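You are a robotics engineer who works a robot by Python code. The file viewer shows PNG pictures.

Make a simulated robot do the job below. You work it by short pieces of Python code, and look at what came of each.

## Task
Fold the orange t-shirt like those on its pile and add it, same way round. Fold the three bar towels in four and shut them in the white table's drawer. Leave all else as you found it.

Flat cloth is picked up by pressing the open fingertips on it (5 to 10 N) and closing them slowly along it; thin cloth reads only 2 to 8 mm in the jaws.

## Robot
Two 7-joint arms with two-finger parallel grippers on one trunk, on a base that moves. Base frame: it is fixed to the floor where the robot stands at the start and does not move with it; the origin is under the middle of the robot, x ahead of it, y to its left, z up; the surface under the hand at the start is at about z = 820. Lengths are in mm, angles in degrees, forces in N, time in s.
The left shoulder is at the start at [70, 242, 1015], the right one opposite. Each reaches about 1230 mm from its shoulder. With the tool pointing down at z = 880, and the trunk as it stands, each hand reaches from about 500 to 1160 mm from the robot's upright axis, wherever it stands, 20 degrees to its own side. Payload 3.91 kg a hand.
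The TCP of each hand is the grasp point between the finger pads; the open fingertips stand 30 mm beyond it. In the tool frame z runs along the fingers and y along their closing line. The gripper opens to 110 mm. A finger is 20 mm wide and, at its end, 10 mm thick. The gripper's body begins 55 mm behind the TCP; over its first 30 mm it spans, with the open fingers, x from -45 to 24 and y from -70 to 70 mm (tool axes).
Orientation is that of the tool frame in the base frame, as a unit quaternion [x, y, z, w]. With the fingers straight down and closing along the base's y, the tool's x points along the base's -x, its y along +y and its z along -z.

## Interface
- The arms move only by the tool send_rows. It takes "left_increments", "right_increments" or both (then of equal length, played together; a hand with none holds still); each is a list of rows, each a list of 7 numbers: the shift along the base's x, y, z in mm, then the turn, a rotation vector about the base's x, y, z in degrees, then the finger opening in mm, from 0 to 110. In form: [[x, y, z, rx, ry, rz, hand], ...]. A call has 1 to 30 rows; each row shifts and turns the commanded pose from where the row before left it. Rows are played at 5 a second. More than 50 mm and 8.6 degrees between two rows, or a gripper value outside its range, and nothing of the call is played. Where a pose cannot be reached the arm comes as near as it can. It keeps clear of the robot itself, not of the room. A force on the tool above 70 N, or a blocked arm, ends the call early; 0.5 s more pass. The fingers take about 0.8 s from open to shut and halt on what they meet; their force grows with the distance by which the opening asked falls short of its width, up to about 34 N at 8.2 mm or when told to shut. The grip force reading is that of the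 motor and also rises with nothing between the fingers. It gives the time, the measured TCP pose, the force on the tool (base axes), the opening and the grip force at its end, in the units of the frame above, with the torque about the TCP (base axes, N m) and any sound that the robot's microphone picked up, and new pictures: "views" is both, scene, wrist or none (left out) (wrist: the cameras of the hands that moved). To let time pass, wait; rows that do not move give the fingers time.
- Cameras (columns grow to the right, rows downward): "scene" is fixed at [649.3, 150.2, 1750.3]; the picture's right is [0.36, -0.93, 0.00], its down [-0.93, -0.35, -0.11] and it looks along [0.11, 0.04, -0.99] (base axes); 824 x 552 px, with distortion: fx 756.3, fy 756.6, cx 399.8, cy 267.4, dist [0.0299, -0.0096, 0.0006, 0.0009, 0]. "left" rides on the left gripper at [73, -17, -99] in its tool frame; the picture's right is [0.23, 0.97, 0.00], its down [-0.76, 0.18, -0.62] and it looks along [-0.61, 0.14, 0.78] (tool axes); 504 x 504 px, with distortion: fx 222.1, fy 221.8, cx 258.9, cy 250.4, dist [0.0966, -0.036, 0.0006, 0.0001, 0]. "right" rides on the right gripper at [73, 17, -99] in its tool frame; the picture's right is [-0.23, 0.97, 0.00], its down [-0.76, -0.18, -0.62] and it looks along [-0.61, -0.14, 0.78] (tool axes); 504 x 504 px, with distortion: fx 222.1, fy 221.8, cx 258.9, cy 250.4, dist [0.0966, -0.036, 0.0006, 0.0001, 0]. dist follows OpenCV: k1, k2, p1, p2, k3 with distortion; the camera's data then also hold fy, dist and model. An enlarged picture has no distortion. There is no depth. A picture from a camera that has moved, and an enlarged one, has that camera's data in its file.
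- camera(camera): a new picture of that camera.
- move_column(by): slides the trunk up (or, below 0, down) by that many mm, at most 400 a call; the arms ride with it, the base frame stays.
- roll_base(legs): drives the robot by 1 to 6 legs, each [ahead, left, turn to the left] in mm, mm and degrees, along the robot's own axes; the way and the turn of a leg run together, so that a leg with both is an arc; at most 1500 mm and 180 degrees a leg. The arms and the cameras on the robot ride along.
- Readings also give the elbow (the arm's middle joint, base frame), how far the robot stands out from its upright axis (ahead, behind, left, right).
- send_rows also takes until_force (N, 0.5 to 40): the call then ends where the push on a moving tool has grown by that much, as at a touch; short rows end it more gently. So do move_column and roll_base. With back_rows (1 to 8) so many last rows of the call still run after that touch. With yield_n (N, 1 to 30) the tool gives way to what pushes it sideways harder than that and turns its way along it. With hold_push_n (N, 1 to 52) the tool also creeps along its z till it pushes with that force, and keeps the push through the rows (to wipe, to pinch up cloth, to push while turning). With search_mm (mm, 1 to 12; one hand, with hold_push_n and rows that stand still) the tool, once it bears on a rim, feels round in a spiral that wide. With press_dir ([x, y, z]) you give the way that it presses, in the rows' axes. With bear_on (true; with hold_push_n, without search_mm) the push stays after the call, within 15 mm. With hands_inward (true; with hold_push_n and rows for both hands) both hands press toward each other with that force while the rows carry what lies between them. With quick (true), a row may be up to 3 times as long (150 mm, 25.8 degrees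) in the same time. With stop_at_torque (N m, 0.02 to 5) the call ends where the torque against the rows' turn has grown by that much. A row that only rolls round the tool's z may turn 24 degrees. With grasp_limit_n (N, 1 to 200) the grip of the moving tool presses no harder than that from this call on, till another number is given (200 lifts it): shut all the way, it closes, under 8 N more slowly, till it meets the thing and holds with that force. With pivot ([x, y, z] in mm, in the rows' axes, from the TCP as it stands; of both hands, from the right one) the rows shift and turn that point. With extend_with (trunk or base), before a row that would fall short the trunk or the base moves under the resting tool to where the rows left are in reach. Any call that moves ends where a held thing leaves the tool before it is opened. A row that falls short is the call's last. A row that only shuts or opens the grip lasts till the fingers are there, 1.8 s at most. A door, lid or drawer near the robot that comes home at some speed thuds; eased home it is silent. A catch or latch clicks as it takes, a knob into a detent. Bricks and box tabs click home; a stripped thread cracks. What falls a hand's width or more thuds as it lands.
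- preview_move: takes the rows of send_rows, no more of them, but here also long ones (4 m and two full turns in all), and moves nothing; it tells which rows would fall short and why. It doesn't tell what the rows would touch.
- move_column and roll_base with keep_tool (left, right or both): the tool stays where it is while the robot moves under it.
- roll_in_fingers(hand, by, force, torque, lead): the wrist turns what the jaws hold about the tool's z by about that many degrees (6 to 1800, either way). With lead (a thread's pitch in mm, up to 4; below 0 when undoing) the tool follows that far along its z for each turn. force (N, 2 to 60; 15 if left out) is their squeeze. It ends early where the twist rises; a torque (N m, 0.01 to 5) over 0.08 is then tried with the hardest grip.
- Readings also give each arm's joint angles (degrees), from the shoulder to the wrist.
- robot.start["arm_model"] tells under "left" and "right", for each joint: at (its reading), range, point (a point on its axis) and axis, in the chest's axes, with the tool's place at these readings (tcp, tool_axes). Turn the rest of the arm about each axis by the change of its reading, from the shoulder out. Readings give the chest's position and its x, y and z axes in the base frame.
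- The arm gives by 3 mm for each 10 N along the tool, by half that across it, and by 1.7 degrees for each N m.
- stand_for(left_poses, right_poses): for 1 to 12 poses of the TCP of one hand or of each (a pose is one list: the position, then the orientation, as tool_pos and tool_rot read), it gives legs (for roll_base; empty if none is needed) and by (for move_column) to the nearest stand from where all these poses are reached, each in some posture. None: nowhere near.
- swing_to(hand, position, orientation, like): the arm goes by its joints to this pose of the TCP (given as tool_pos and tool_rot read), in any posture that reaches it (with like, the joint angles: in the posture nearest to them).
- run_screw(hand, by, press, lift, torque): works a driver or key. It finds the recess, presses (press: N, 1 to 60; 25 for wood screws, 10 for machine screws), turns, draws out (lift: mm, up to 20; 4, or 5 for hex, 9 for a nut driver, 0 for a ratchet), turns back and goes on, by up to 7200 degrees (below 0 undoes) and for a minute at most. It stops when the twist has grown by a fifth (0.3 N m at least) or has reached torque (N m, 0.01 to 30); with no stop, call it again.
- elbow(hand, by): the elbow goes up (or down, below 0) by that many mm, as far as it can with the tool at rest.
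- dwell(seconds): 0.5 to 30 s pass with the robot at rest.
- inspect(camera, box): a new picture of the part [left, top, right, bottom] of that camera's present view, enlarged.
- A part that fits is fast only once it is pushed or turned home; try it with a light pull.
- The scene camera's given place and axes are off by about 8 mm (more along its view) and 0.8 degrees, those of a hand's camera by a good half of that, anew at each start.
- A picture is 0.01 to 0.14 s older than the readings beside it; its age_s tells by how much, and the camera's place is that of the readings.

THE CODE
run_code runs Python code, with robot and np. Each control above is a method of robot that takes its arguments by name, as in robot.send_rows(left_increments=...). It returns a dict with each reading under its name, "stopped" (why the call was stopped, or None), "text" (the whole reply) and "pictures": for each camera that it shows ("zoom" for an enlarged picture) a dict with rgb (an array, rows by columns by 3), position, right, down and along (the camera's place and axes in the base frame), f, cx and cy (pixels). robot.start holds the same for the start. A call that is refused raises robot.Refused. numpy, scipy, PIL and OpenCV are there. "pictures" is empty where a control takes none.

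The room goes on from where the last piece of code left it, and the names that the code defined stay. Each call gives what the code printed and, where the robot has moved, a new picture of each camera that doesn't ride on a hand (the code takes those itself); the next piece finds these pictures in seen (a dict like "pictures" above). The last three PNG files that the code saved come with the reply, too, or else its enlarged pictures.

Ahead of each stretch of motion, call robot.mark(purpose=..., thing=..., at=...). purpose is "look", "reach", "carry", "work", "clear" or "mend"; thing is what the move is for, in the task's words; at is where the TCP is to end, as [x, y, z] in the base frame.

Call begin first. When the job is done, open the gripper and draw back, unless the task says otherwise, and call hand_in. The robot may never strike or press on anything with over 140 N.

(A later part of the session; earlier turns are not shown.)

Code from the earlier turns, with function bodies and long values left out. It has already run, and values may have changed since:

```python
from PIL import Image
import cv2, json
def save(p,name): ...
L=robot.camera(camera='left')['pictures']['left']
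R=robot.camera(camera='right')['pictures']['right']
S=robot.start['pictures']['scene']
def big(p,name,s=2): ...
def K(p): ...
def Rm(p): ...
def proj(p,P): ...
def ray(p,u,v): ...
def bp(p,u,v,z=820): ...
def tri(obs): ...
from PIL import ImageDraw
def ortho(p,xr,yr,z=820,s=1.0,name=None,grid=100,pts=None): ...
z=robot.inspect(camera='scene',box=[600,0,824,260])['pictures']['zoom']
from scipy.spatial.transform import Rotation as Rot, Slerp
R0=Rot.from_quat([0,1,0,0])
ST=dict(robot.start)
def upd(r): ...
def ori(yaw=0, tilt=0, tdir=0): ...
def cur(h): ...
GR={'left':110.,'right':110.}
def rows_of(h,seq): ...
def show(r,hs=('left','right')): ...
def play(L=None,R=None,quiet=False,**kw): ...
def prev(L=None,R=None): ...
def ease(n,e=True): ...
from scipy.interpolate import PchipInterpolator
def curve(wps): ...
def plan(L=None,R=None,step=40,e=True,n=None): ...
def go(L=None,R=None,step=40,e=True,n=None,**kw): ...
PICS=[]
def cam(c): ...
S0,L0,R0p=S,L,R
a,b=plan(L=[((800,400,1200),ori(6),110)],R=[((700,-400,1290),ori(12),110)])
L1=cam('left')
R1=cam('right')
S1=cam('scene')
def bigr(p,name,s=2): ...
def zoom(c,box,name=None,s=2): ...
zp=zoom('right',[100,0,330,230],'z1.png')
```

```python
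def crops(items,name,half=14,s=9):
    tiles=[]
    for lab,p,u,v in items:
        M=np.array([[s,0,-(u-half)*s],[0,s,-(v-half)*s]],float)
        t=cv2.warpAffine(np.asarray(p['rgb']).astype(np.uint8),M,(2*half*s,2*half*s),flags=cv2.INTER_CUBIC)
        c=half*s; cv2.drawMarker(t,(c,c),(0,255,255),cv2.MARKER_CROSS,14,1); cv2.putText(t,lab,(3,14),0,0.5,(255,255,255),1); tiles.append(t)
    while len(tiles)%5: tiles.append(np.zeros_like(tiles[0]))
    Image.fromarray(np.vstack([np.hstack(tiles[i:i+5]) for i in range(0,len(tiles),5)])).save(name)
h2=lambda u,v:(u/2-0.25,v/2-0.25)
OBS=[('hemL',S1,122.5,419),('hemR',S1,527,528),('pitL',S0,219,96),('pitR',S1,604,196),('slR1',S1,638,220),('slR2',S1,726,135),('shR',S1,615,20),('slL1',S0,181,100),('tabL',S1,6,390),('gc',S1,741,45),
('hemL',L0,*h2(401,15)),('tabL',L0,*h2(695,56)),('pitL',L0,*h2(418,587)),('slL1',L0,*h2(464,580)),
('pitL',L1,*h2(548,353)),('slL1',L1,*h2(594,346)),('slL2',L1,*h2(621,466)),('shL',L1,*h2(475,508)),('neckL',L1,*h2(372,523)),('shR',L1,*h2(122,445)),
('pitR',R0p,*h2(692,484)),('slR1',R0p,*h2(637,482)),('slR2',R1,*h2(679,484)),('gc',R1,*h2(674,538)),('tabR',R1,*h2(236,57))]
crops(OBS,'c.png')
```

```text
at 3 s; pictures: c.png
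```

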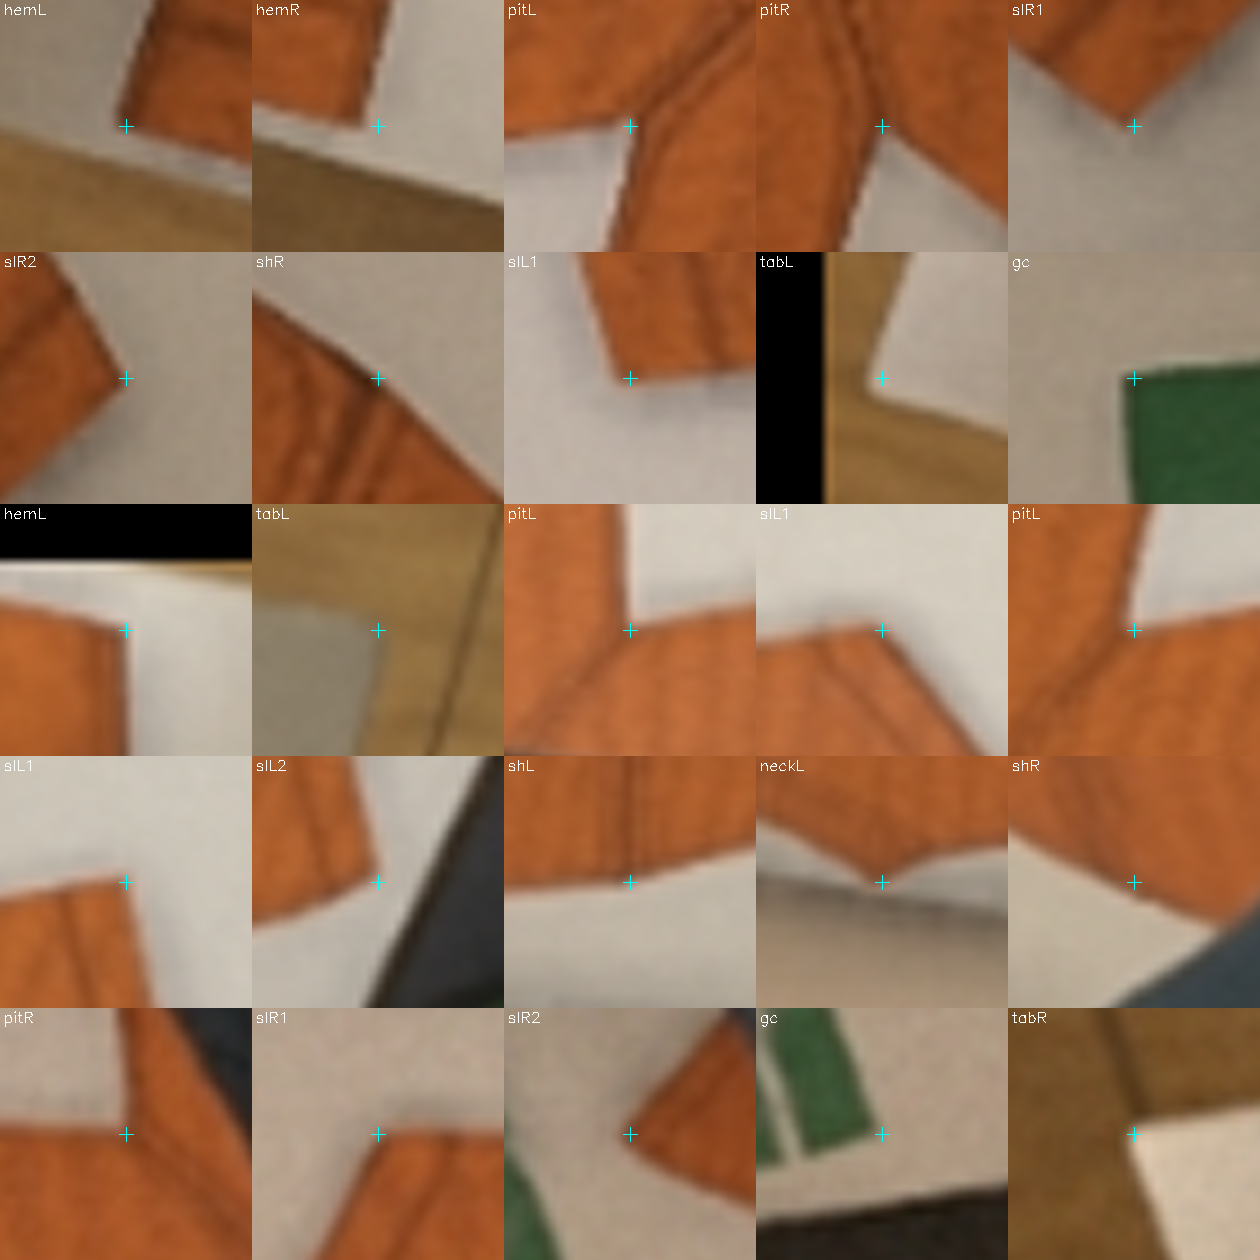

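```python
from scipy.optimize import least_squares
cor=[(-1.2,0),(-1.8,.1),(.4,-.5),(0,0),(-.8,.7),(-.5,0),(0,0),(-1.5,.8),(-1.8,1.5),(-1.3,-.5),(0,0),(1.3,-1.3),(0,0),(0,-.8),(-.7,0),(0,-1),(.3,-.8),(0,0),(0,.7),(0,1),(0,-.5),(0,-.7),(-1.3,.3),(-.3,0),(-1,-1)]
OB=[(n,p,u+c[0],v+c[1]) for (n,p,u,v),c in zip(OBS,cor)]
CAL={'scene':np.zeros(6),'left':np.zeros(6),'right':np.zeros(6)}
def fix(p,cal=None,name=None):
    cal=cal or CAL; c=cal[name or p['name']]; M=Rm(p)
    # orthonormalise
    U,_,Vt=np.linalg.svd(M); M=U@Vt
    q=dict(p); q['position']=np.asarray(p['position'])+M.T@c[:3]
    M2=Rot.from_rotvec(np.radians(c[3:])).as_matrix()@M
    q['right'],q['down'],q['along']=M2; return q
def BA(OB,zt=None,known={},zfree=()):
    names=sorted({o[0] for o in OB}-set(known))
    X0=np.array([[bp(o[1],o[2],o[3],822) for o in OB if o[0]==n][0] for n in names])
    def unpack(x): return {'scene':x[:6],'left':x[6:12],'right':x[12:18]},x[18],dict(zip(names,x[19:].reshape(-1,3)))
    def res(x):
        cal,z,P=unpack(x); P.update(known); r=[]
        for n,p,u,v in OB: r+=list((proj(fix(p,cal),np.array(P[n]))-[u,v])/0.6)
        r+=list(x[:6]/[5,5,8,.5,.5,.5])+list(x[6:12]/[2.7,2.7,2.7,.3,.3,.3])+list(x[12:18]/[2.7,2.7,2.7,.3,.3,.3])
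        r.append((z-820)/8 if zt is None else (z-zt)/0.5)
        for n in names:
            if n in zfree: continue
            r.append((P[n][2]-z)/0.5 if n.startswith('tab') else (P[n][2]-z-4)/2.5)
        return np.array(r)
    s=least_squares(res,np.r_[np.zeros(18),820,X0.ravel()],x_scale='jac')
    cal,z,P=unpack(s.x); print('rms',np.sqrt(np.mean(s.fun[:2*len(OB)]**2))*0.6,'z',z)
    return cal,z,P
cal,zt,P=BA(OB)
np.set_printoptions(suppress=True,precision=1,linewidth=160)
for k,v in cal.items(): print(k,np.round(v,2).tolist())
CAL=cal
d=P['tabL']-P['tabR']; TH=np.degrees(np.arctan2(-d[0],d[1])); print('table angle',TH,'width',np.linalg.norm(d))
d=P['hemL']-P['hemR']; print('hem angle',np.degrees(np.arctan2(-d[0],d[1])),np.linalg.norm(d))
d=P['pitL']+P['pitR']-P['hemL']-P['hemR']; print('axis',np.degrees(np.arctan2(d[1],d[0])))
for n,v in P.items(): print(n,v)
```

```text
rms 0.17673164647676295 z 822.606106379381
scene [8.13, -0.58, -5.33, 0.11, -0.71, -0.12]
left [0.99, -2.84, 1.26, -0.35, 0.2, -0.21]
right [1.23, 1.76, -0.95, 0.6, -0.31, -0.2]
table angle 6.193657865867915 width 1214.496579377006
hem angle 5.810484233926251 499.09101230525584
axis 5.776510113699731
gc [1174.9 -136.1  824.9]
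hemL [464.2 416.3 827.2]
hemR [514.7 -80.3 826.6]
neckL [1181.3  313.2  826.6]
pitL [876.6 457.8 828.1]
pitR [927.6 -38.3 827. ]
shL [1107.3  441.3  826.6]
shR [1149.9   23.6  825.1]
slL1 [852.6 502.3 827.6]
slL2 [979.5 598.4 826.6]
slR1 [912.5 -86.8 827.6]
slR2 [1055.6 -155.8  825.9]
tabL [444.5 561.2 822.6]
tabR [ 575.5 -646.2  822.6]
at 3 s; pictures: none, as the robot has not moved
```

```python
TH=5.85; ZT=822.
O=np.array([489.4,168.,0]); U=np.array([np.cos(np.radians(TH)),np.sin(np.radians(TH)),0]); V=np.array([-U[1],U[0],0]); Z=np.array([0,0,1.])
def W(u,v,h=0): return O+u*U+v*V+(ZT+h)*Z
def T(p): d=np.asarray(p,float)-O; return np.array([d@U,d@V,d[2]-ZT])
def bt(p,u,v,h=3): return T(bp(fix(p),u,v,ZT+h))
def oT(p,ur,vr,h=3,s=1.0,name=None,grid=50,pts=None,gamma=1.0):
    p=fix(p)
    us=np.arange(ur[1],ur[0],-1/s); vs=np.arange(vr[1],vr[0],-1/s)
    Vv,Uu=np.meshgrid(vs,us)
    PP=O+Uu[...,None]*U+Vv[...,None]*V+(ZT+h)*Z
    uv=proj(p,PP).astype(np.float32)
    im=cv2.remap(np.asarray(p['rgb']).astype(np.uint8),uv[...,0],uv[...,1],cv2.INTER_CUBIC)
    if gamma!=1: im=(255*(im/255.)**gamma).astype(np.uint8)
    if name:
        I=Image.fromarray(im.copy());D=ImageDraw.Draw(I,'RGBA')
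        if grid:
            for x in range(int(np.ceil(ur[0]/grid)*grid),int(ur[1])+1,grid):
                r=(ur[1]-x)*s; D.line([(0,r),(I.width,r)],fill=(0,255,255,60 if x%100==0 else 28)); D.text((2,r-11),str(x),fill=(255,255,0,255))
            for y in range(int(np.ceil(vr[0]/grid)*grid),int(vr[1])+1,grid):
                c=(vr[1]-y)*s; D.line([(c,0),(c,I.height)],fill=(0,255,255,60 if y%100==0 else 28)); D.text((c+2,2),str(y),fill=(255,255,0,255))
        if pts is not None:
            for q in pts:
                c=(vr[1]-q[1])*s;r=(ur[1]-q[0])*s; D.ellipse([c-3,r-3,c+3,r+3],outline=(255,0,255,255))
        I.save(name)
    return im
def zoom(c,box,name=None,s=2):
    z=robot.inspect(camera=c,box=[int(b) for b in box])['pictures']['zoom']; z['name']=c
    if name: big(z,name,s)
    return z
zp['name']='right';zt_=None
for n,v in P.items(): print(n,T(v))
# pile top
X,e=tri([(fix(R0p),*h2(160,472)),(fix(R1),*h2(457,325))]); print('straw',T(X),e)
X,e=tri([(fix(R0p),*h2(172,425)),(fix(R1),*h2(496,290))]); print('cup',T(X),e)
X,e=tri([(fix(R0p),*h2(47,52)),(fix(zp),*h2(808,75))]); print('corner',T(X),e)
print('back right',bt(R1,*h2(432,577),0),'back left',bt(L1,*h2(590,560),0))
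oT(zp,(-60,420),(-860,-420),h=35,s=2.2,name='o1.png')
oT(R1,(-60,800),(-900,-150),h=3,s=1.3,name='o2.png')
oT(L1,(250,800),(-400,600),h=3,s=1.1,name='o3.png')
```

```text
gc [ 650.9 -372.4    2.9]
hemL [  0.2 249.5   5.2]
hemR [  -0.1 -249.5    4.6]
neckL [703.1  73.9   4.6]
pitL [414.7 248.8   6.1]
pitR [ 414.9 -249.9    5. ]
shL [642.5 208.8   4.6]
shR [ 642.3 -211.     3.1]
slL1 [395.4 295.5   5.6]
slL2 [531.4 378.2   4.6]
slR1 [ 395.  -296.6    5.6]
slR2 [ 530.2 -379.9    3.9]
tabL [ -4.6 395.8   0.6]
tabR [   2.7 -818.7    0.6]
straw [ 240.9 -669.2   24.9] [1.2183680449820105, 1.2183680449819174]
cup [ 206.8 -617.    34.6] [1.2442111050201055, 1.2442111050200189]
corner [  26.6 -525.3   24.3] [3.109586368094761, 3.1095863680946434]
back right [ 699.4 -817.4    0. ] back left [708.6 396.2   0. ]
at 3 s; pictures: o1.png, o2.png, o3.png
```

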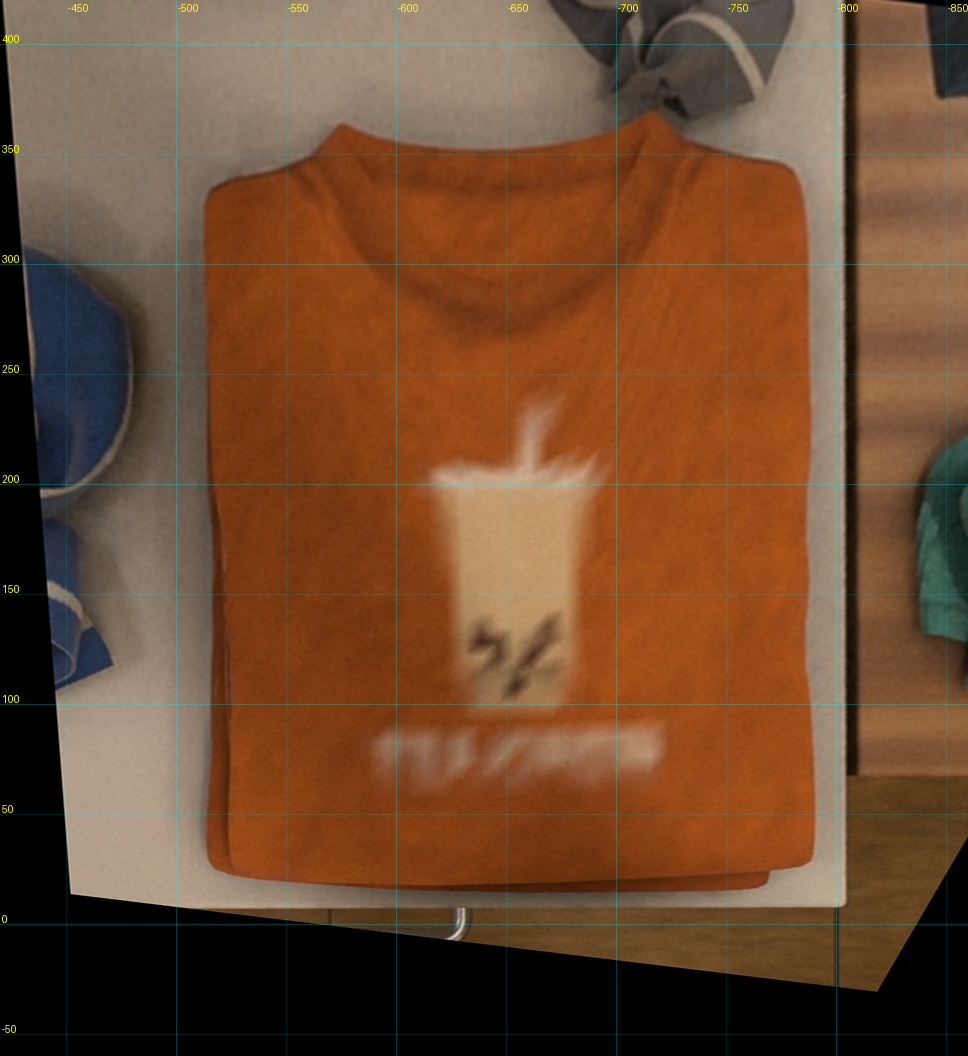

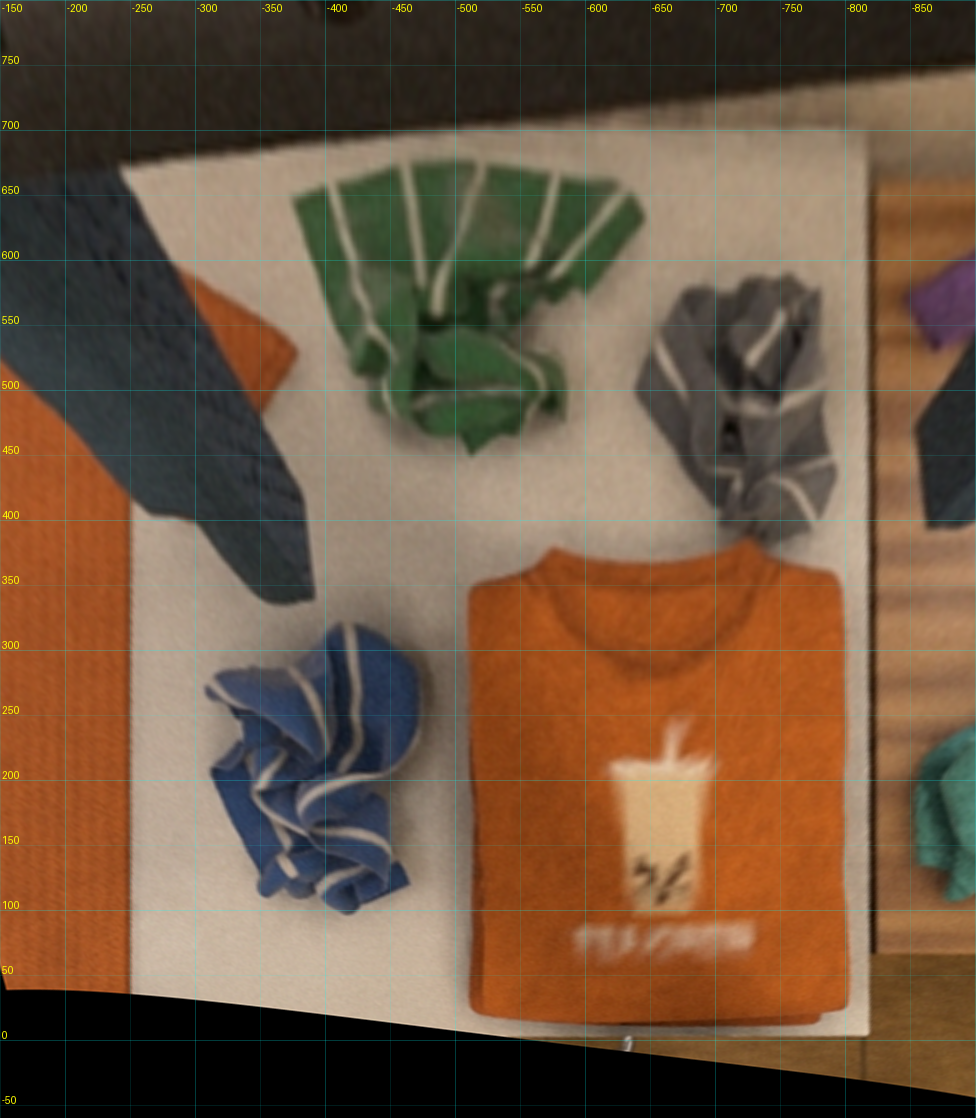

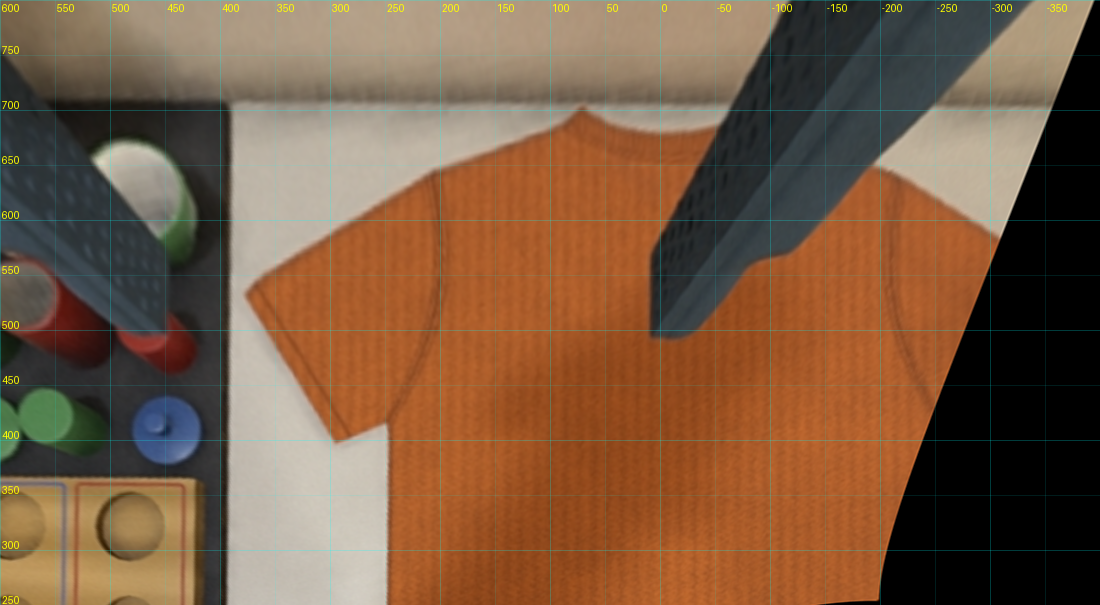

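```python
AM=robot.start['arm_model']
def fk(h,q):
    m=AM[h]; Rr=np.eye(3); t=np.zeros(3); pts=[];axs=[]
    for i in range(7):
        p=np.array(m['point'][i]); a=np.array(m['axis'][i]); a=a/np.linalg.norm(a)
        pts.append(Rr@p+t); axs.append(Rr@a)
        Ri=Rot.from_rotvec(a*np.radians(q[i]-m['at'][i])).as_matrix()
        t=t+Rr@(p-Ri@p); Rr=Rr@Ri
    return Rr@np.array(m['tcp'])+t, Rr@np.array(m['tool_axes']).T, np.array(pts), np.array(axs)
def chest_now(): return np.array(ST['chest position']),np.array(ST['chest axes']).T
def chest_at(u,v,hd,z):
    p=W(u,v); Rz=Rot.from_euler('z',TH+hd,degrees=True).as_matrix(); p=p+Rz@np.array([8,2,0]); p[2]=z; return p,Rz
def ik(h,pos,R,ch,q0,wq=0.02):
    cp,cR=ch; pt=cR.T@(pos-cp); Rt=cR.T@R.as_matrix(); rg=np.array(AM[h]['range']); q0=np.clip(q0,rg[:,0]+1,rg[:,1]-1)
    def res(q):
        p,Rr,_,_=fk(h,q)
        lim=np.maximum(0,12-np.minimum(q-rg[:,0],rg[:,1]-q))
        return np.r_[p-pt,np.degrees(Rot.from_matrix(Rr@Rt.T).as_rotvec())*3,wq*(q-q0),0.05*lim]
    s=least_squares(res,q0,bounds=(rg[:,0],rg[:,1]),max_nfev=60)
    p,Rr,pts,_=fk(h,s.x)
    return s.x,np.linalg.norm(s.fun[:6]),(cR@pts.T).T+cp
for h in('left','right'):
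    p,Rr,pts,_=fk(h,ST[h+'_joint angles']); cp,cR=chest_now(); print(cR@p+cp,ST[h+'_tool_pos'])
def oriT(yaw=0,tilt=0,tdir=0): return ori(yaw+TH,tilt,tdir+TH)
def tip(u,v,h,R,g):   # pose from the fingertip's place in table coordinates
    return (W(u,v,h)-30*R.apply([0,0,1]),R,g)
def pl(w): return [float(x) for x in list(w[0])+list(w[1].as_quat())]
LP=[tip(522,343,0,oriT(0),0),tip(522,-63,20,oriT(0,30,90),0),tip(30,-225,0,oriT(-45),0),tip(30,-55,20,oriT(-45,30,-90),0),tip(20,70,0,oriT(0),0),tip(670,100,10,oriT(0,25,0),0)]
RP=[tip(30,225,0,oriT(-45),0),tip(30,55,20,oriT(-45,30,90),0),tip(522,-343,0,oriT(0),0),tip(522,63,20,oriT(0,30,-90),0),tip(20,-70,0,oriT(0),0),tip(670,-100,10,oriT(0,25,0),0)]
print(robot.stand_for(left_poses=[pl(w) for w in LP],right_poses=[pl(w) for w in RP])['text'])
for st in[(-420,0,0,1014),(-420,0,0,1200),(-420,0,0,1300)]:
    ch=chest_at(*st); print(st)
    for h,PS in(('left',LP),('right',RP)):
        for w in PS:
            q,e,pts=ik(h,w[0],w[1],ch,np.array(robot.start[h+'_joint angles'])); print('  ',h,T(w[0]),q.round(0),round(e,1),'elbow',T(pts[3]))
# tins next to the left sleeve
X,e=tri([(fix(L0),*h2(683,633)),(fix(L1),*h2(812,413))]); print('green tin top',T(X),e)
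X,e=tri([(fix(S0),62,58),(fix(L1),*h2(731,390))]); print('blue lid knob',T(X),e)
```

```text
[ 789.3  396.4 1209. ] [798.7, 398.5, 1201.3]
[ 689.  -402.7 1296.1] [698.9, -400.2, 1291.3]
legs: [[375.0, 150.0, 0.0]]
by: 400.0
(-420, 0, 0, 1014)
   left [522. 343.  30.] [ 108.   38. -120.   74.  110.  -77.   29.] 0.0 elbow [ 77.6 551.7 317.8]
   left [522. -78.  46.] [ 105.   -5. -122.   52.  104.  -98.   49.] 0.0 elbow [172.  167.9 319.9]
   left [  30. -225.   30.] [ 113.    2. -105.  118.  106.  -68.   64.] 0.0 elbow [150.9 226.  400.5]
   left [ 30. -40.  46.] [ 108.   37. -106.  140.   89.  -46.   59.] 0.0 elbow [ 83.5 538.2 329.7]
   left [20. 70. 30.] [ 119.   36. -115.  142.  100.  -68.   99.] 0.0 elbow [ 55.6 534.1 404.3]
   left [657.3 100.   37.2] [ 104.   17. -118.   60.   96.  -58.   44.] 0.0 elbow [165.5 368.7 304.6]
   right [ 30. 225.  30.] [103.   4. -98. 118. -81.  78. -23.] 0.0 elbow [ 177.4 -243.1  318.2]
   right [30. 40. 46.] [ 88.  38. -85. 140. -95.  64. -32.] 0.0 elbow [  96.3 -550.2  179.6]
   right [ 522. -343.   30.] [  97.   41. -100.   74.  -83.   87. -148.] 0.0 elbow [  77.5 -572.1  243. ]
   right [522.  78.  46.] [ 100.   -2. -111.   52.  -88.  104. -130.] 0.0 elbow [ 182.3 -188.1  279.9]
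   right [ 20. -70.  30.] [101.  40. -97. 142. -85.  84. -79.] 0.0 elbow [  79.2 -564.4  271.3]
   right [ 657.3 -100.    37.2] [  97.   19. -102.   60.  -97.   66. -136.] 0.0 elbow [ 169.4 -388.   247.7]
(-420, 0, 0, 1200)
   left [522. 343.  30.] [  96.   36. -122.   71.  105.  -66.   29.] 0.0 elbow [103.4 537.8 413.4]
   left [522. -78.  46.] [  93.   -7. -126.   48.   99.  -90.   52.] 0.0 elbow [183.9 148.6 391.9]
   left [  30. -225.   30.] [  94.    0. -112.  115.   85.  -68.   70.] 0.0 elbow [190.4 209.6 409.7]
   left [ 30. -40.  46.] [  85.   36. -110.  136.   62.  -48.   62.] 0.0 elbow [104.4 534.6 333.3]
   left [20. 70. 30.] [  93.   36. -117.  139.   72.  -72.  105.] 0.0 elbow [107.3 533.6 387.6]
   left [657.3 100.   37.2] [  93.   15. -120.   56.   91.  -49.   47.] 0.0 elbow [181.5 349.1 388.6]
   right [ 30. 225.  30.] [  79.    5. -100.  115. -104.   85.  -23.] 0.0 elbow [ 181.9 -248.9  273.7]
   right [30. 40. 46.] [  63.   39.  -87.  137. -118.   65.  -39.] 0.0 elbow [  47.1 -554.4  181.2]
   right [ 522. -343.   30.] [  87.   40. -104.   71.  -87.   75. -149.] 0.0 elbow [  89.  -559.2  348.1]
   right [522.  78.  46.] [  89.   -4. -114.   48.  -93.   95. -128.] 0.0 elbow [ 186.7 -169.2  355.6]
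   right [ 20. -70.  30.] [  81.   40. -105.  139. -110.   82.  -79.] 0.0 elbow [  83.5 -559.4  303.6]
   right [ 657.3 -100.    37.2] [  86.   17. -106.   56. -101.   56. -134.] 0.0 elbow [ 175.6 -369.4  339.3]
(-420, 0, 0, 1300)
   left [522. 343.  30.] [  89.   34. -122.   65.  104.  -61.   28.] 0.0 elbow [116.5 517.6 456. ]
   left [522. -78.  46.] [  85.  -10. -128.   40.   97.  -86.   50.] 0.0 elbow [175.2 122.7 417.7]
   left [  30. -225.   30.] [  85.   -0. -116.  110.   76.  -68.   69.] 0.0 elbow [187.5 207.3 417.3]
   left [ 30. -40.  46.] [  75.   36. -112.  131.   53.  -46.   60.] 0.0 elbow [ 90.7 531.3 352.1]
   left [20. 70. 30.] [  81.   36. -118.  133.   61.  -71.  104.] 0.0 elbow [101.3 531.3 396.8]
   left [657.3 100.   37.2] [  86.   12. -122.   49.   90.  -44.   46.] 0.0 elbow [183.4 322.3 424.5]
   right [ 30. 225.  30.] [  69.    5. -102.  110. -114.   85.  -27.] 0.0 elbow [ 153.9 -256.3  279.2]
   right [30. 40. 46.] [  53.   39.  -89.  131. -126.   62.  -44.] 0.0 elbow [   6.9 -555.   216.1]
   right [ 522. -343.   30.] [  81.   37. -105.   66.  -88.   69. -151.] 0.0 elbow [  97.3 -538.4  399. ]
   right [522.  78.  46.] [  82.   -7. -116.   40.  -96.   91. -130.] 0.0 elbow [ 174.8 -140.2  389.3]
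   right [ 20. -70.  30.] [  72.   39. -109.  133. -121.   79.  -80.] 0.0 elbow [  69.5 -554.6  335.2]
   right [ 657.3 -100.    37.2] [  80.   14. -108.   49. -102.   50. -135.] 0.0 elbow [ 174.5 -341.4  383.3]
green tin top [405.1 525.7  46.1] [1.5510001615200062, 1.5510001615200888]
blue lid knob [391.2 418.8  71.4] [1.222587663888773, 1.2225876638888062]
at 3 s; pictures: scene
```

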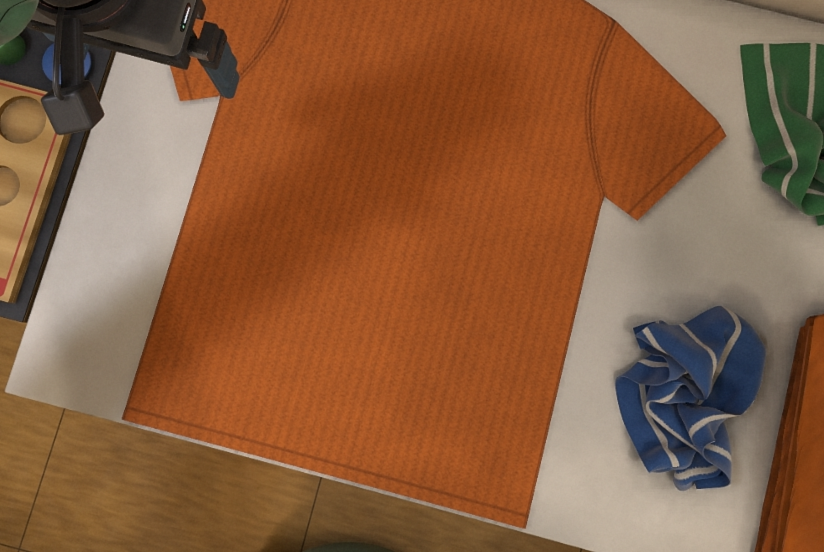

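```python
for w in LP: print('L',T(w[0]),robot.stand_for(left_poses=[pl(w)])['text'].replace('\n',' '))
for w in RP: print('R',T(w[0]),robot.stand_for(right_poses=[pl(w)])['text'].replace('\n',' '))
print(robot.stand_for(left_poses=[pl(w) for w in LP[:2]],right_poses=[pl(w) for w in RP[:2]])['text'])
print(robot.stand_for(left_poses=[pl(w) for w in LP[2:4]],right_poses=[pl(w) for w in RP[2:4]])['text'])
print(robot.stand_for(left_poses=[pl(w) for w in LP[4:]],right_poses=[pl(w) for w in RP[4:]])['text'])
print(T([0,0,0]))
```

```text
L [522. 343.  30.] legs: [[150.0, 0.0, 0.0]] by: 0.0
L [522. -78.  46.] legs: [[150.0, 0.0, 0.0]] by: 0.0
L [  30. -225.   30.] legs: [] by: 0.0
L [ 30. -40.  46.] legs: [] by: 0.0
L [20. 70. 30.] legs: [] by: 0.0
L [657.3 100.   37.2] legs: [[150.0, 0.0, 0.0]] by: 0.0
R [ 30. 225.  30.] legs: [] by: 0.0
R [30. 40. 46.] legs: [] by: 0.0
R [ 522. -343.   30.] legs: [[150.0, 0.0, 0.0]] by: 0.0
R [522.  78.  46.] legs: [[225.0, 225.0, 0.0]] by: 0.0
R [ 20. -70.  30.] legs: [] by: 0.0
R [ 657.3 -100.    37.2] legs: [[225.0, 75.0, 0.0]] by: 0.0
legs: [[150.0, 0.0, 0.0]]
by: 0.0
legs: [[150.0, 150.0, 0.0], [0.0, 0.0, 15.0]]
by: 0.0
legs: [[300.0, 150.0, 0.0]]
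by: 400.0
[-504.  -117.2 -822. ]
at 3 s; pictures: scene
```

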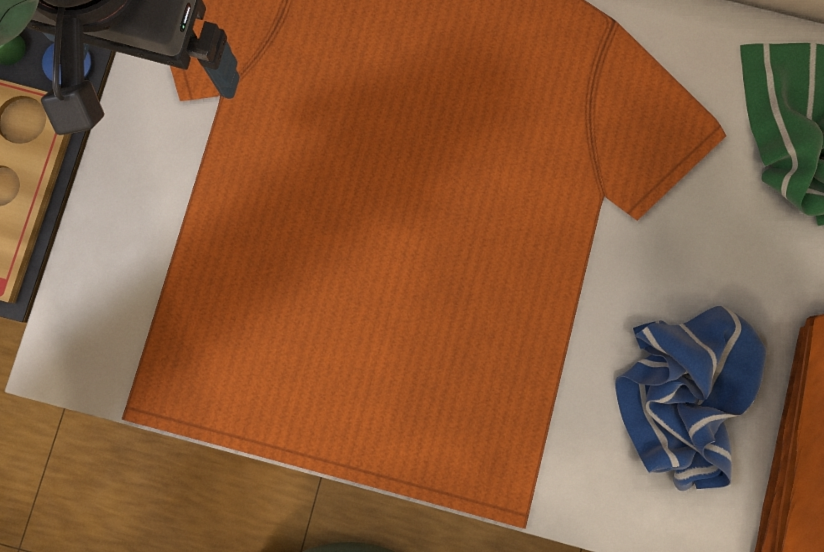

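```python
def drive_to(u,v,hd=0,**kw):
    x,y,h=ST['robot x, y, heading']; p=W(u,v); dh=(TH+hd-h+180)%360-180
    d=np.array([p[0]-x,p[1]-y]); a=np.radians(h+dh/2); k=1 if abs(dh)<1e-3 else np.radians(dh/2)/np.sin(np.radians(dh/2))
    leg=[float(k*(d[0]*np.cos(a)+d[1]*np.sin(a))),float(k*(-d[0]*np.sin(a)+d[1]*np.cos(a))),float(dh)]
    r=upd(robot.roll_base(legs=[leg],**kw)); x,y,h=ST['robot x, y, heading']; print('leg',leg,'now',T([x,y,ZT]),h-TH,r['stopped']); return r
def mark(purpose,thing,w): robot.mark(purpose=purpose,thing=thing,at=[float(x) for x in (w[0] if isinstance(w,tuple) else w)])
wl=tip(522,343,45,oriT(0),36); wr=tip(30,222,45,oriT(-45),36)
mark('reach','orange t-shirt, left sleeve and hem',wl)
drive_to(-410,0)
r=upd(robot.move_column(by=200,keep_tool='both')); show(r)
a,b=plan(L=[wl],R=[tip(60,0,220,oriT(-25),60),wr],step=42)
prev(a,b)
```

```text
leg [88.65289630626718, 122.80234822051642, 5.849999999999994] now [-407.7    2.4    0. ] 0.15000000000000036 None
t 8.9 stopped None
  left [835.5, 606.7, 1200.7] F [0.2, -0.2, -0.2] open 110.0 gf 0.0 J [128.9, 52.8, -124.9, 95.4, 111.6, -85.5, 40.6] elb [369.0, 815.0, 1420.0]
  right [819.2, -198.5, 1290.6] F [0.2, 0.2, 0.1] open 110.0 gf 0.0 J [127.0, 62.1, -106.9, 105.1, -69.8, 100.7, -149.6] elb [457.0, -541.0, 1378.0]
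PREVIEW every row is in reach
at 9 s; pictures: scene
```

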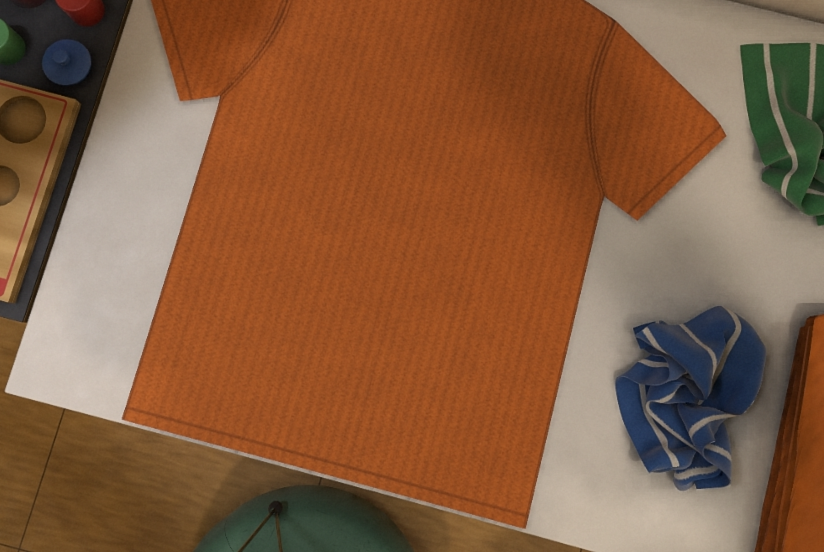

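```python
wl=tip(524,347,25,oriT(0),32); wr=tip(24,226,25,oriT(45),32)
mark('reach','orange t-shirt, left sleeve and hem',wl)
a,b=plan(L=[tip(515,350,110,oriT(0),45),wl],R=[tip(60,100,160,oriT(35),55),wr],step=42)
r=prev(a,b)
if 'every row' in r['text']:
    play(a,b)
    L2=cam('left');R2=cam('right');S2=cam('scene')
    def draw(p,pts,name,s=2):
        im=Image.fromarray(np.asarray(p['rgb']).astype(np.uint8)); im=im.resize((int(im.width*s),int(im.height*s)),Image.LANCZOS); D=ImageDraw.Draw(im)
        for q in pts:
            u,v=(proj(fix(p),np.array(q,float))+0.5)*s-0.5; D.ellipse([u-4,v-4,u+4,v+4],outline=(0,255,255))
        im.save(name)
    def fing(h,dz=0):
        p,R,g=cur(h); g=ST[h+'_opening']
        return [p+R.apply([x,y,30])+[0,0,dz] for x in(-10,10) for y in(-g/2-10,-g/2,g/2,g/2+10)]
    draw(L2,list(P.values())+fing('left'),'L.png'); draw(R2,list(P.values())+fing('right'),'R.png')
```

```text
PREVIEW every row is in reach
t 14.6 stopped None
  left [975.4, 567.5, 877.5] F [0.0, 0.4, 0.1] open 30.8 gf 0.1 J [100.5, 37.8, -124.6, 75.2, 106.4, -65.2, 31.2] elb [535.0, 727.0, 1276.0]
  right [490.7, 395.9, 877.4] F [0.1, -0.1, -0.2] open 33.1 gf 0.0 J [99.2, -1.7, -113.4, 118.0, -93.3, 65.1, -106.1] elb [704.0, -2.0, 1287.0]
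  >> left joints allow a turn about the tool's z of: [200.0, -150.0] | right joints allow a turn about the tool's z of: [280.0, -60.0]
at 15 s; pictures: scene, L.png, R.png
```

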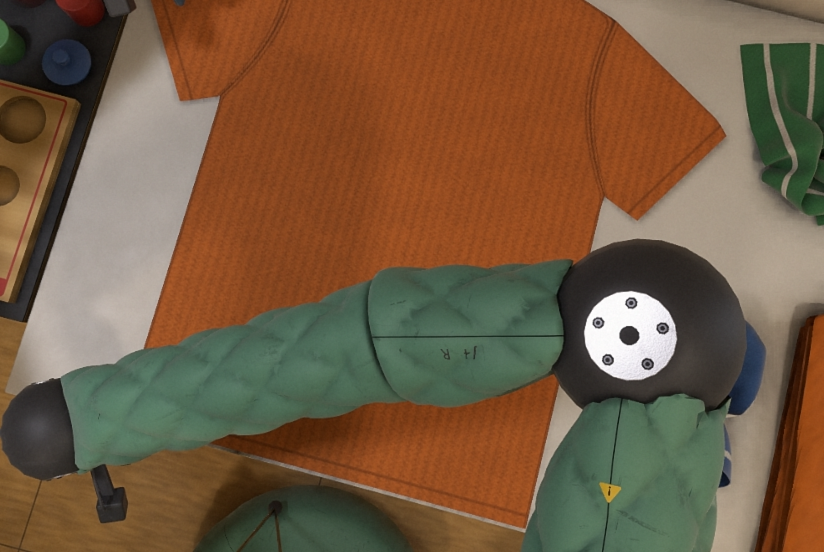

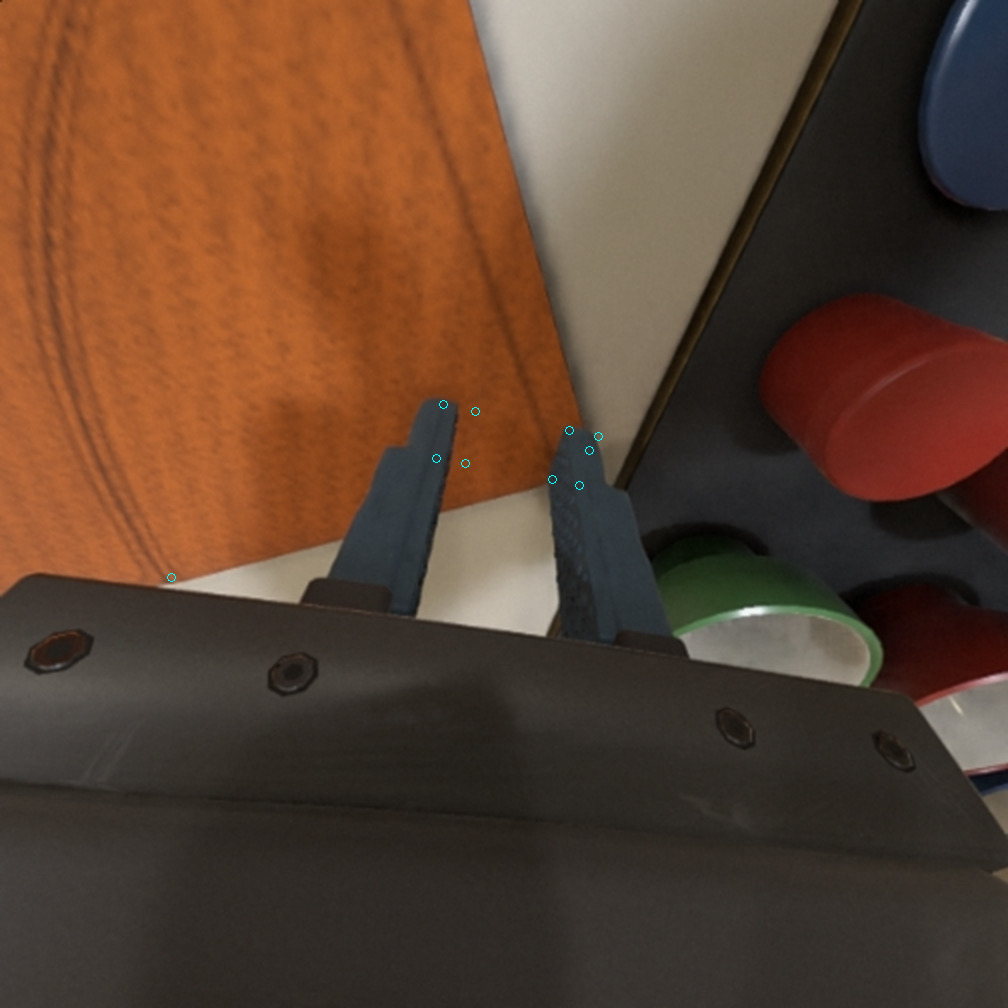

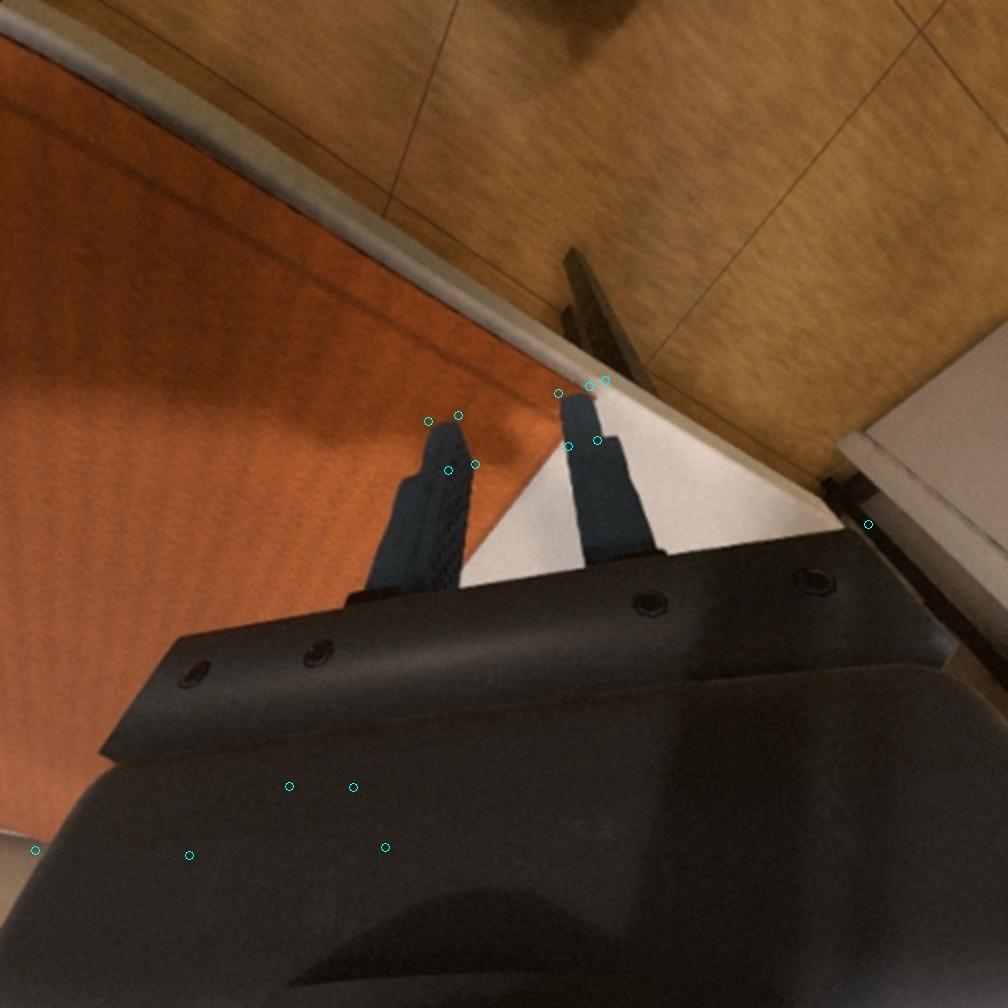

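```python
zz=zoom('right',[230,150,350,270],'z1.png')
known={}; OBF=[]
def addf(p,g,uvs):
    pos,R=p['tool']
    for sgn,uv in zip((-1,1),uvs):
        n='f%d'%len(known); known[n]=pos+R.apply([9,sgn*(g/2+5),30]); OBF.append((n,p,*h2(*uv)))
addf(L0,110,[(292,368),(697,454)]); addf(R0p,110,[(340,445),(703,367)]); addf(L2,33,[(440,399),(582,431)]); addf(R2,33,[(445,422),(577,393)])
OB2=OB+OBF+[('hemL',R2,*h2(597,399)),('shL',L2,*h2(169,581))]
cal,zt,P2=BA(OB2,known=known)
for k,v in cal.items(): print(k,np.round(v,2).tolist())
for n,v in P2.items(): print(n,T(v))
PP=dict(P2);PP.update(known)
for n,p,u,v in OB2[-10:]: print(n,proj(fix(p,cal),PP[n])-[u,v])
```

```text
rms 0.5417975137954449 z 815.7273136540515
scene [6.35, -2.83, 2.81, -0.21, -0.68, -0.1]
left [4.54, -2.44, 11.98, -0.19, 0.17, -0.06]
right [0.5, 0.89, -3.31, 0.71, -0.55, -0.23]
gc [ 658.4 -367.5   -2.8]
hemL [  8.  253.7  -1.4]
hemR [   7.8 -244.7   -2.3]
neckL [711.   79.7  -2.3]
pitL [422.2 253.8  -0.8]
pitR [ 422.7 -245.8   -3. ]
shL [649.4 214.1  -1.1]
shR [ 651.1 -206.5   -4.6]
slL1 [402.7 300.4  -1.4]
slL2 [538.1 383.4  -2.3]
slR1 [ 403.  -293.2   -3.5]
slR2 [ 537.5 -375.    -2.3]
tabL [  2.8 399.5  -6.3]
tabR [   1.4 -820.4   -6.3]
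f0 [1.4 0.5]
f1 [1.1 0. ]
f2 [ 0.2 -1.2]
f3 [ 0.7 -1.4]
f4 [-1.3  0.2]
f5 [-1.1 -0.8]
f6 [0.5 1. ]
f7 [-1.6  1.7]
hemL [ 0.1 -0.1]
shL [ 0.1 -0.1]
at 15 s; pictures: z1.png
```

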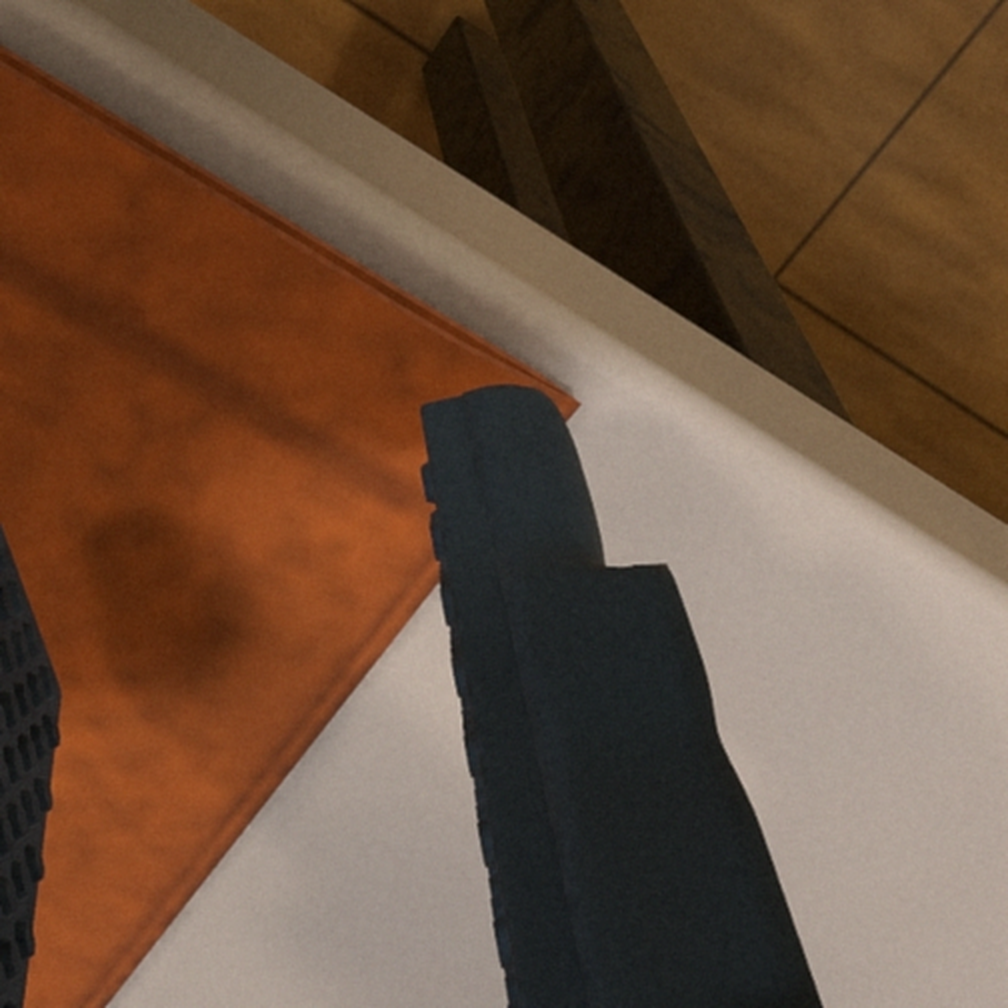

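```python
CAL=cal
wl=tip(529,350,8,oriT(0),32); wr=tip(30,229,8,oriT(45),32)
mark('reach','orange t-shirt, left sleeve and hem',tip(529,350,0,oriT(0),32))
go(L=[wl],R=[wr],n=2,e=False)
def still(n,hs,g=None): return {h+'_increments':[[0,0,0,0,0,0,float(GR[h] if g is None else g)]]*n for h in hs}
r=upd(robot.send_rows(**still(6,('left','right')),hold_push_n=7)); show(r)
print(T(cur('left')[0]),T(cur('right')[0]))
```

```text
t 15.4 stopped None
  left [979.6, 570.0, 860.0] F [-0.2, 0.0, 0.3] open 30.8 gf 0.2 J [99.1, 37.3, -124.5, 74.0, 105.5, -64.4, 31.1] elb [539.0, 723.0, 1266.0]
  right [496.1, 398.5, 859.8] F [-0.2, 0.3, 0.0] open 33.1 gf 0.0 J [98.0, -1.9, -114.6, 116.9, -95.0, 64.3, -106.6] elb [705.0, 0.0, 1275.0]
  >> left joints allow a turn about the tool's z of: [200.0, -150.0] | right joints allow a turn about the tool's z of: [280.0, -60.0]
t 17.6 stopped None
  left [979.8, 569.8, 853.0] F [0.1, 0.4, 7.0] open 30.8 gf 0.2 J [98.3, 37.1, -124.2, 73.4, 105.2, -64.1, 30.9] elb [541.0, 722.0, 1260.0]
  right [495.5, 398.9, 852.5] F [-0.1, -0.7, 7.1] open 30.0 gf 0.8 J [97.3, -2.1, -115.0, 116.4, -95.2, 64.2, -107.0] elb [705.0, 2.0, 1269.0]
  >> left joints allow a turn about the tool's z of: [200.0, -150.0] | right joints allow a turn about the tool's z of: [300.0, -60.0]
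[528.8 349.7  31. ] [ 29.6 229.1  30.5]
at 18 s; pictures: scene
```

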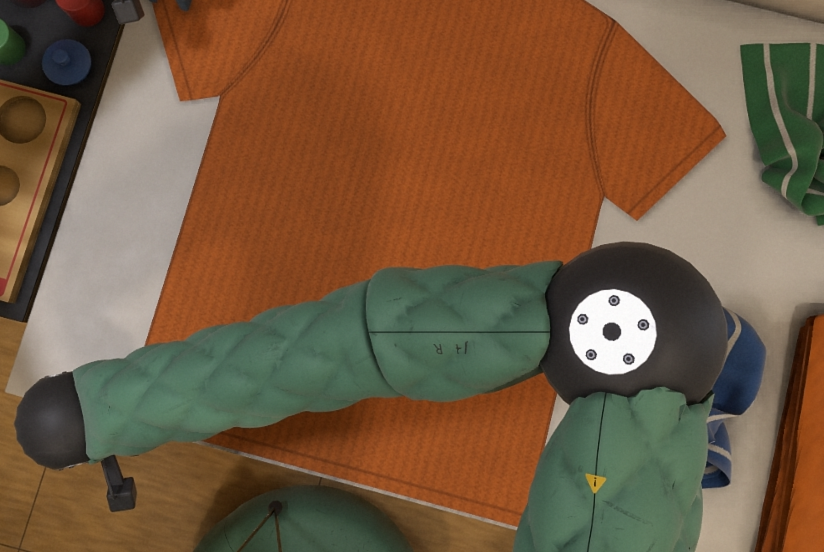

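```python
def pinch(hs,keep=None,push=7,g0=None,dg=4):
    # keep[h]: horizontal unit vector toward the finger that should stay still (or None)
    a={}
    for h in hs:
        g=g0 or GR[h]; rows=[]; k=np.zeros(3) if not keep or keep.get(h) is None else np.asarray(keep[h],float)
        gs=list(np.arange(g-dg,11.9,-dg))+[0.]
        for x in gs:
            d=k*((g-max(x,5))/2); g=max(x,5); rows.append([float(d[0]),float(d[1]),0,0,0,0,float(x)])
        rows+= [[0,0,0,0,0,0,0.]]*2
        a[h+'_increments']=rows; GR[h]=0.
    n=max(len(v) for v in a.values())
    for k in a: a[k]=a[k]+[[0,0,0,0,0,0,0.]]*(n-len(a[k]))
    r=upd(robot.send_rows(**a,hold_push_n=push)); show(r,hs); return r
def dirT(a): a=np.radians(a); return np.cos(a)*U+np.sin(a)*V
mark('work','orange t-shirt: pinch left sleeve and hem',cur('left')[0])
pinch(('left','right'),keep={'left':dirT(-90),'right':dirT(-45)})
z1=zoom('left',[170,130,350,310],'z1.png'); z2=zoom('right',[170,130,350,310],'z2.png')
```

```text
t 19.6 stopped None
  left [981.1, 557.3, 853.0] F [-0.3, 2.0, 7.1] open 2.3 gf 5.0 J [98.2, 36.4, -123.8, 73.6, 104.8, -64.2, 31.9] elb [546.0, 717.0, 1259.0]
  right [505.9, 390.8, 852.5] F [-0.8, 0.1, 6.1] open 3.5 gf 6.7 J [97.5, -0.8, -115.3, 116.7, -95.5, 63.9, -108.1] elb [708.0, -10.0, 1270.0]
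  >> left joints allow a turn about the tool's z of: [200.0, -140.0] | right joints allow a turn about the tool's z of: [300.0, -60.0]
at 20 s; pictures: scene, z1.png, z2.png
```

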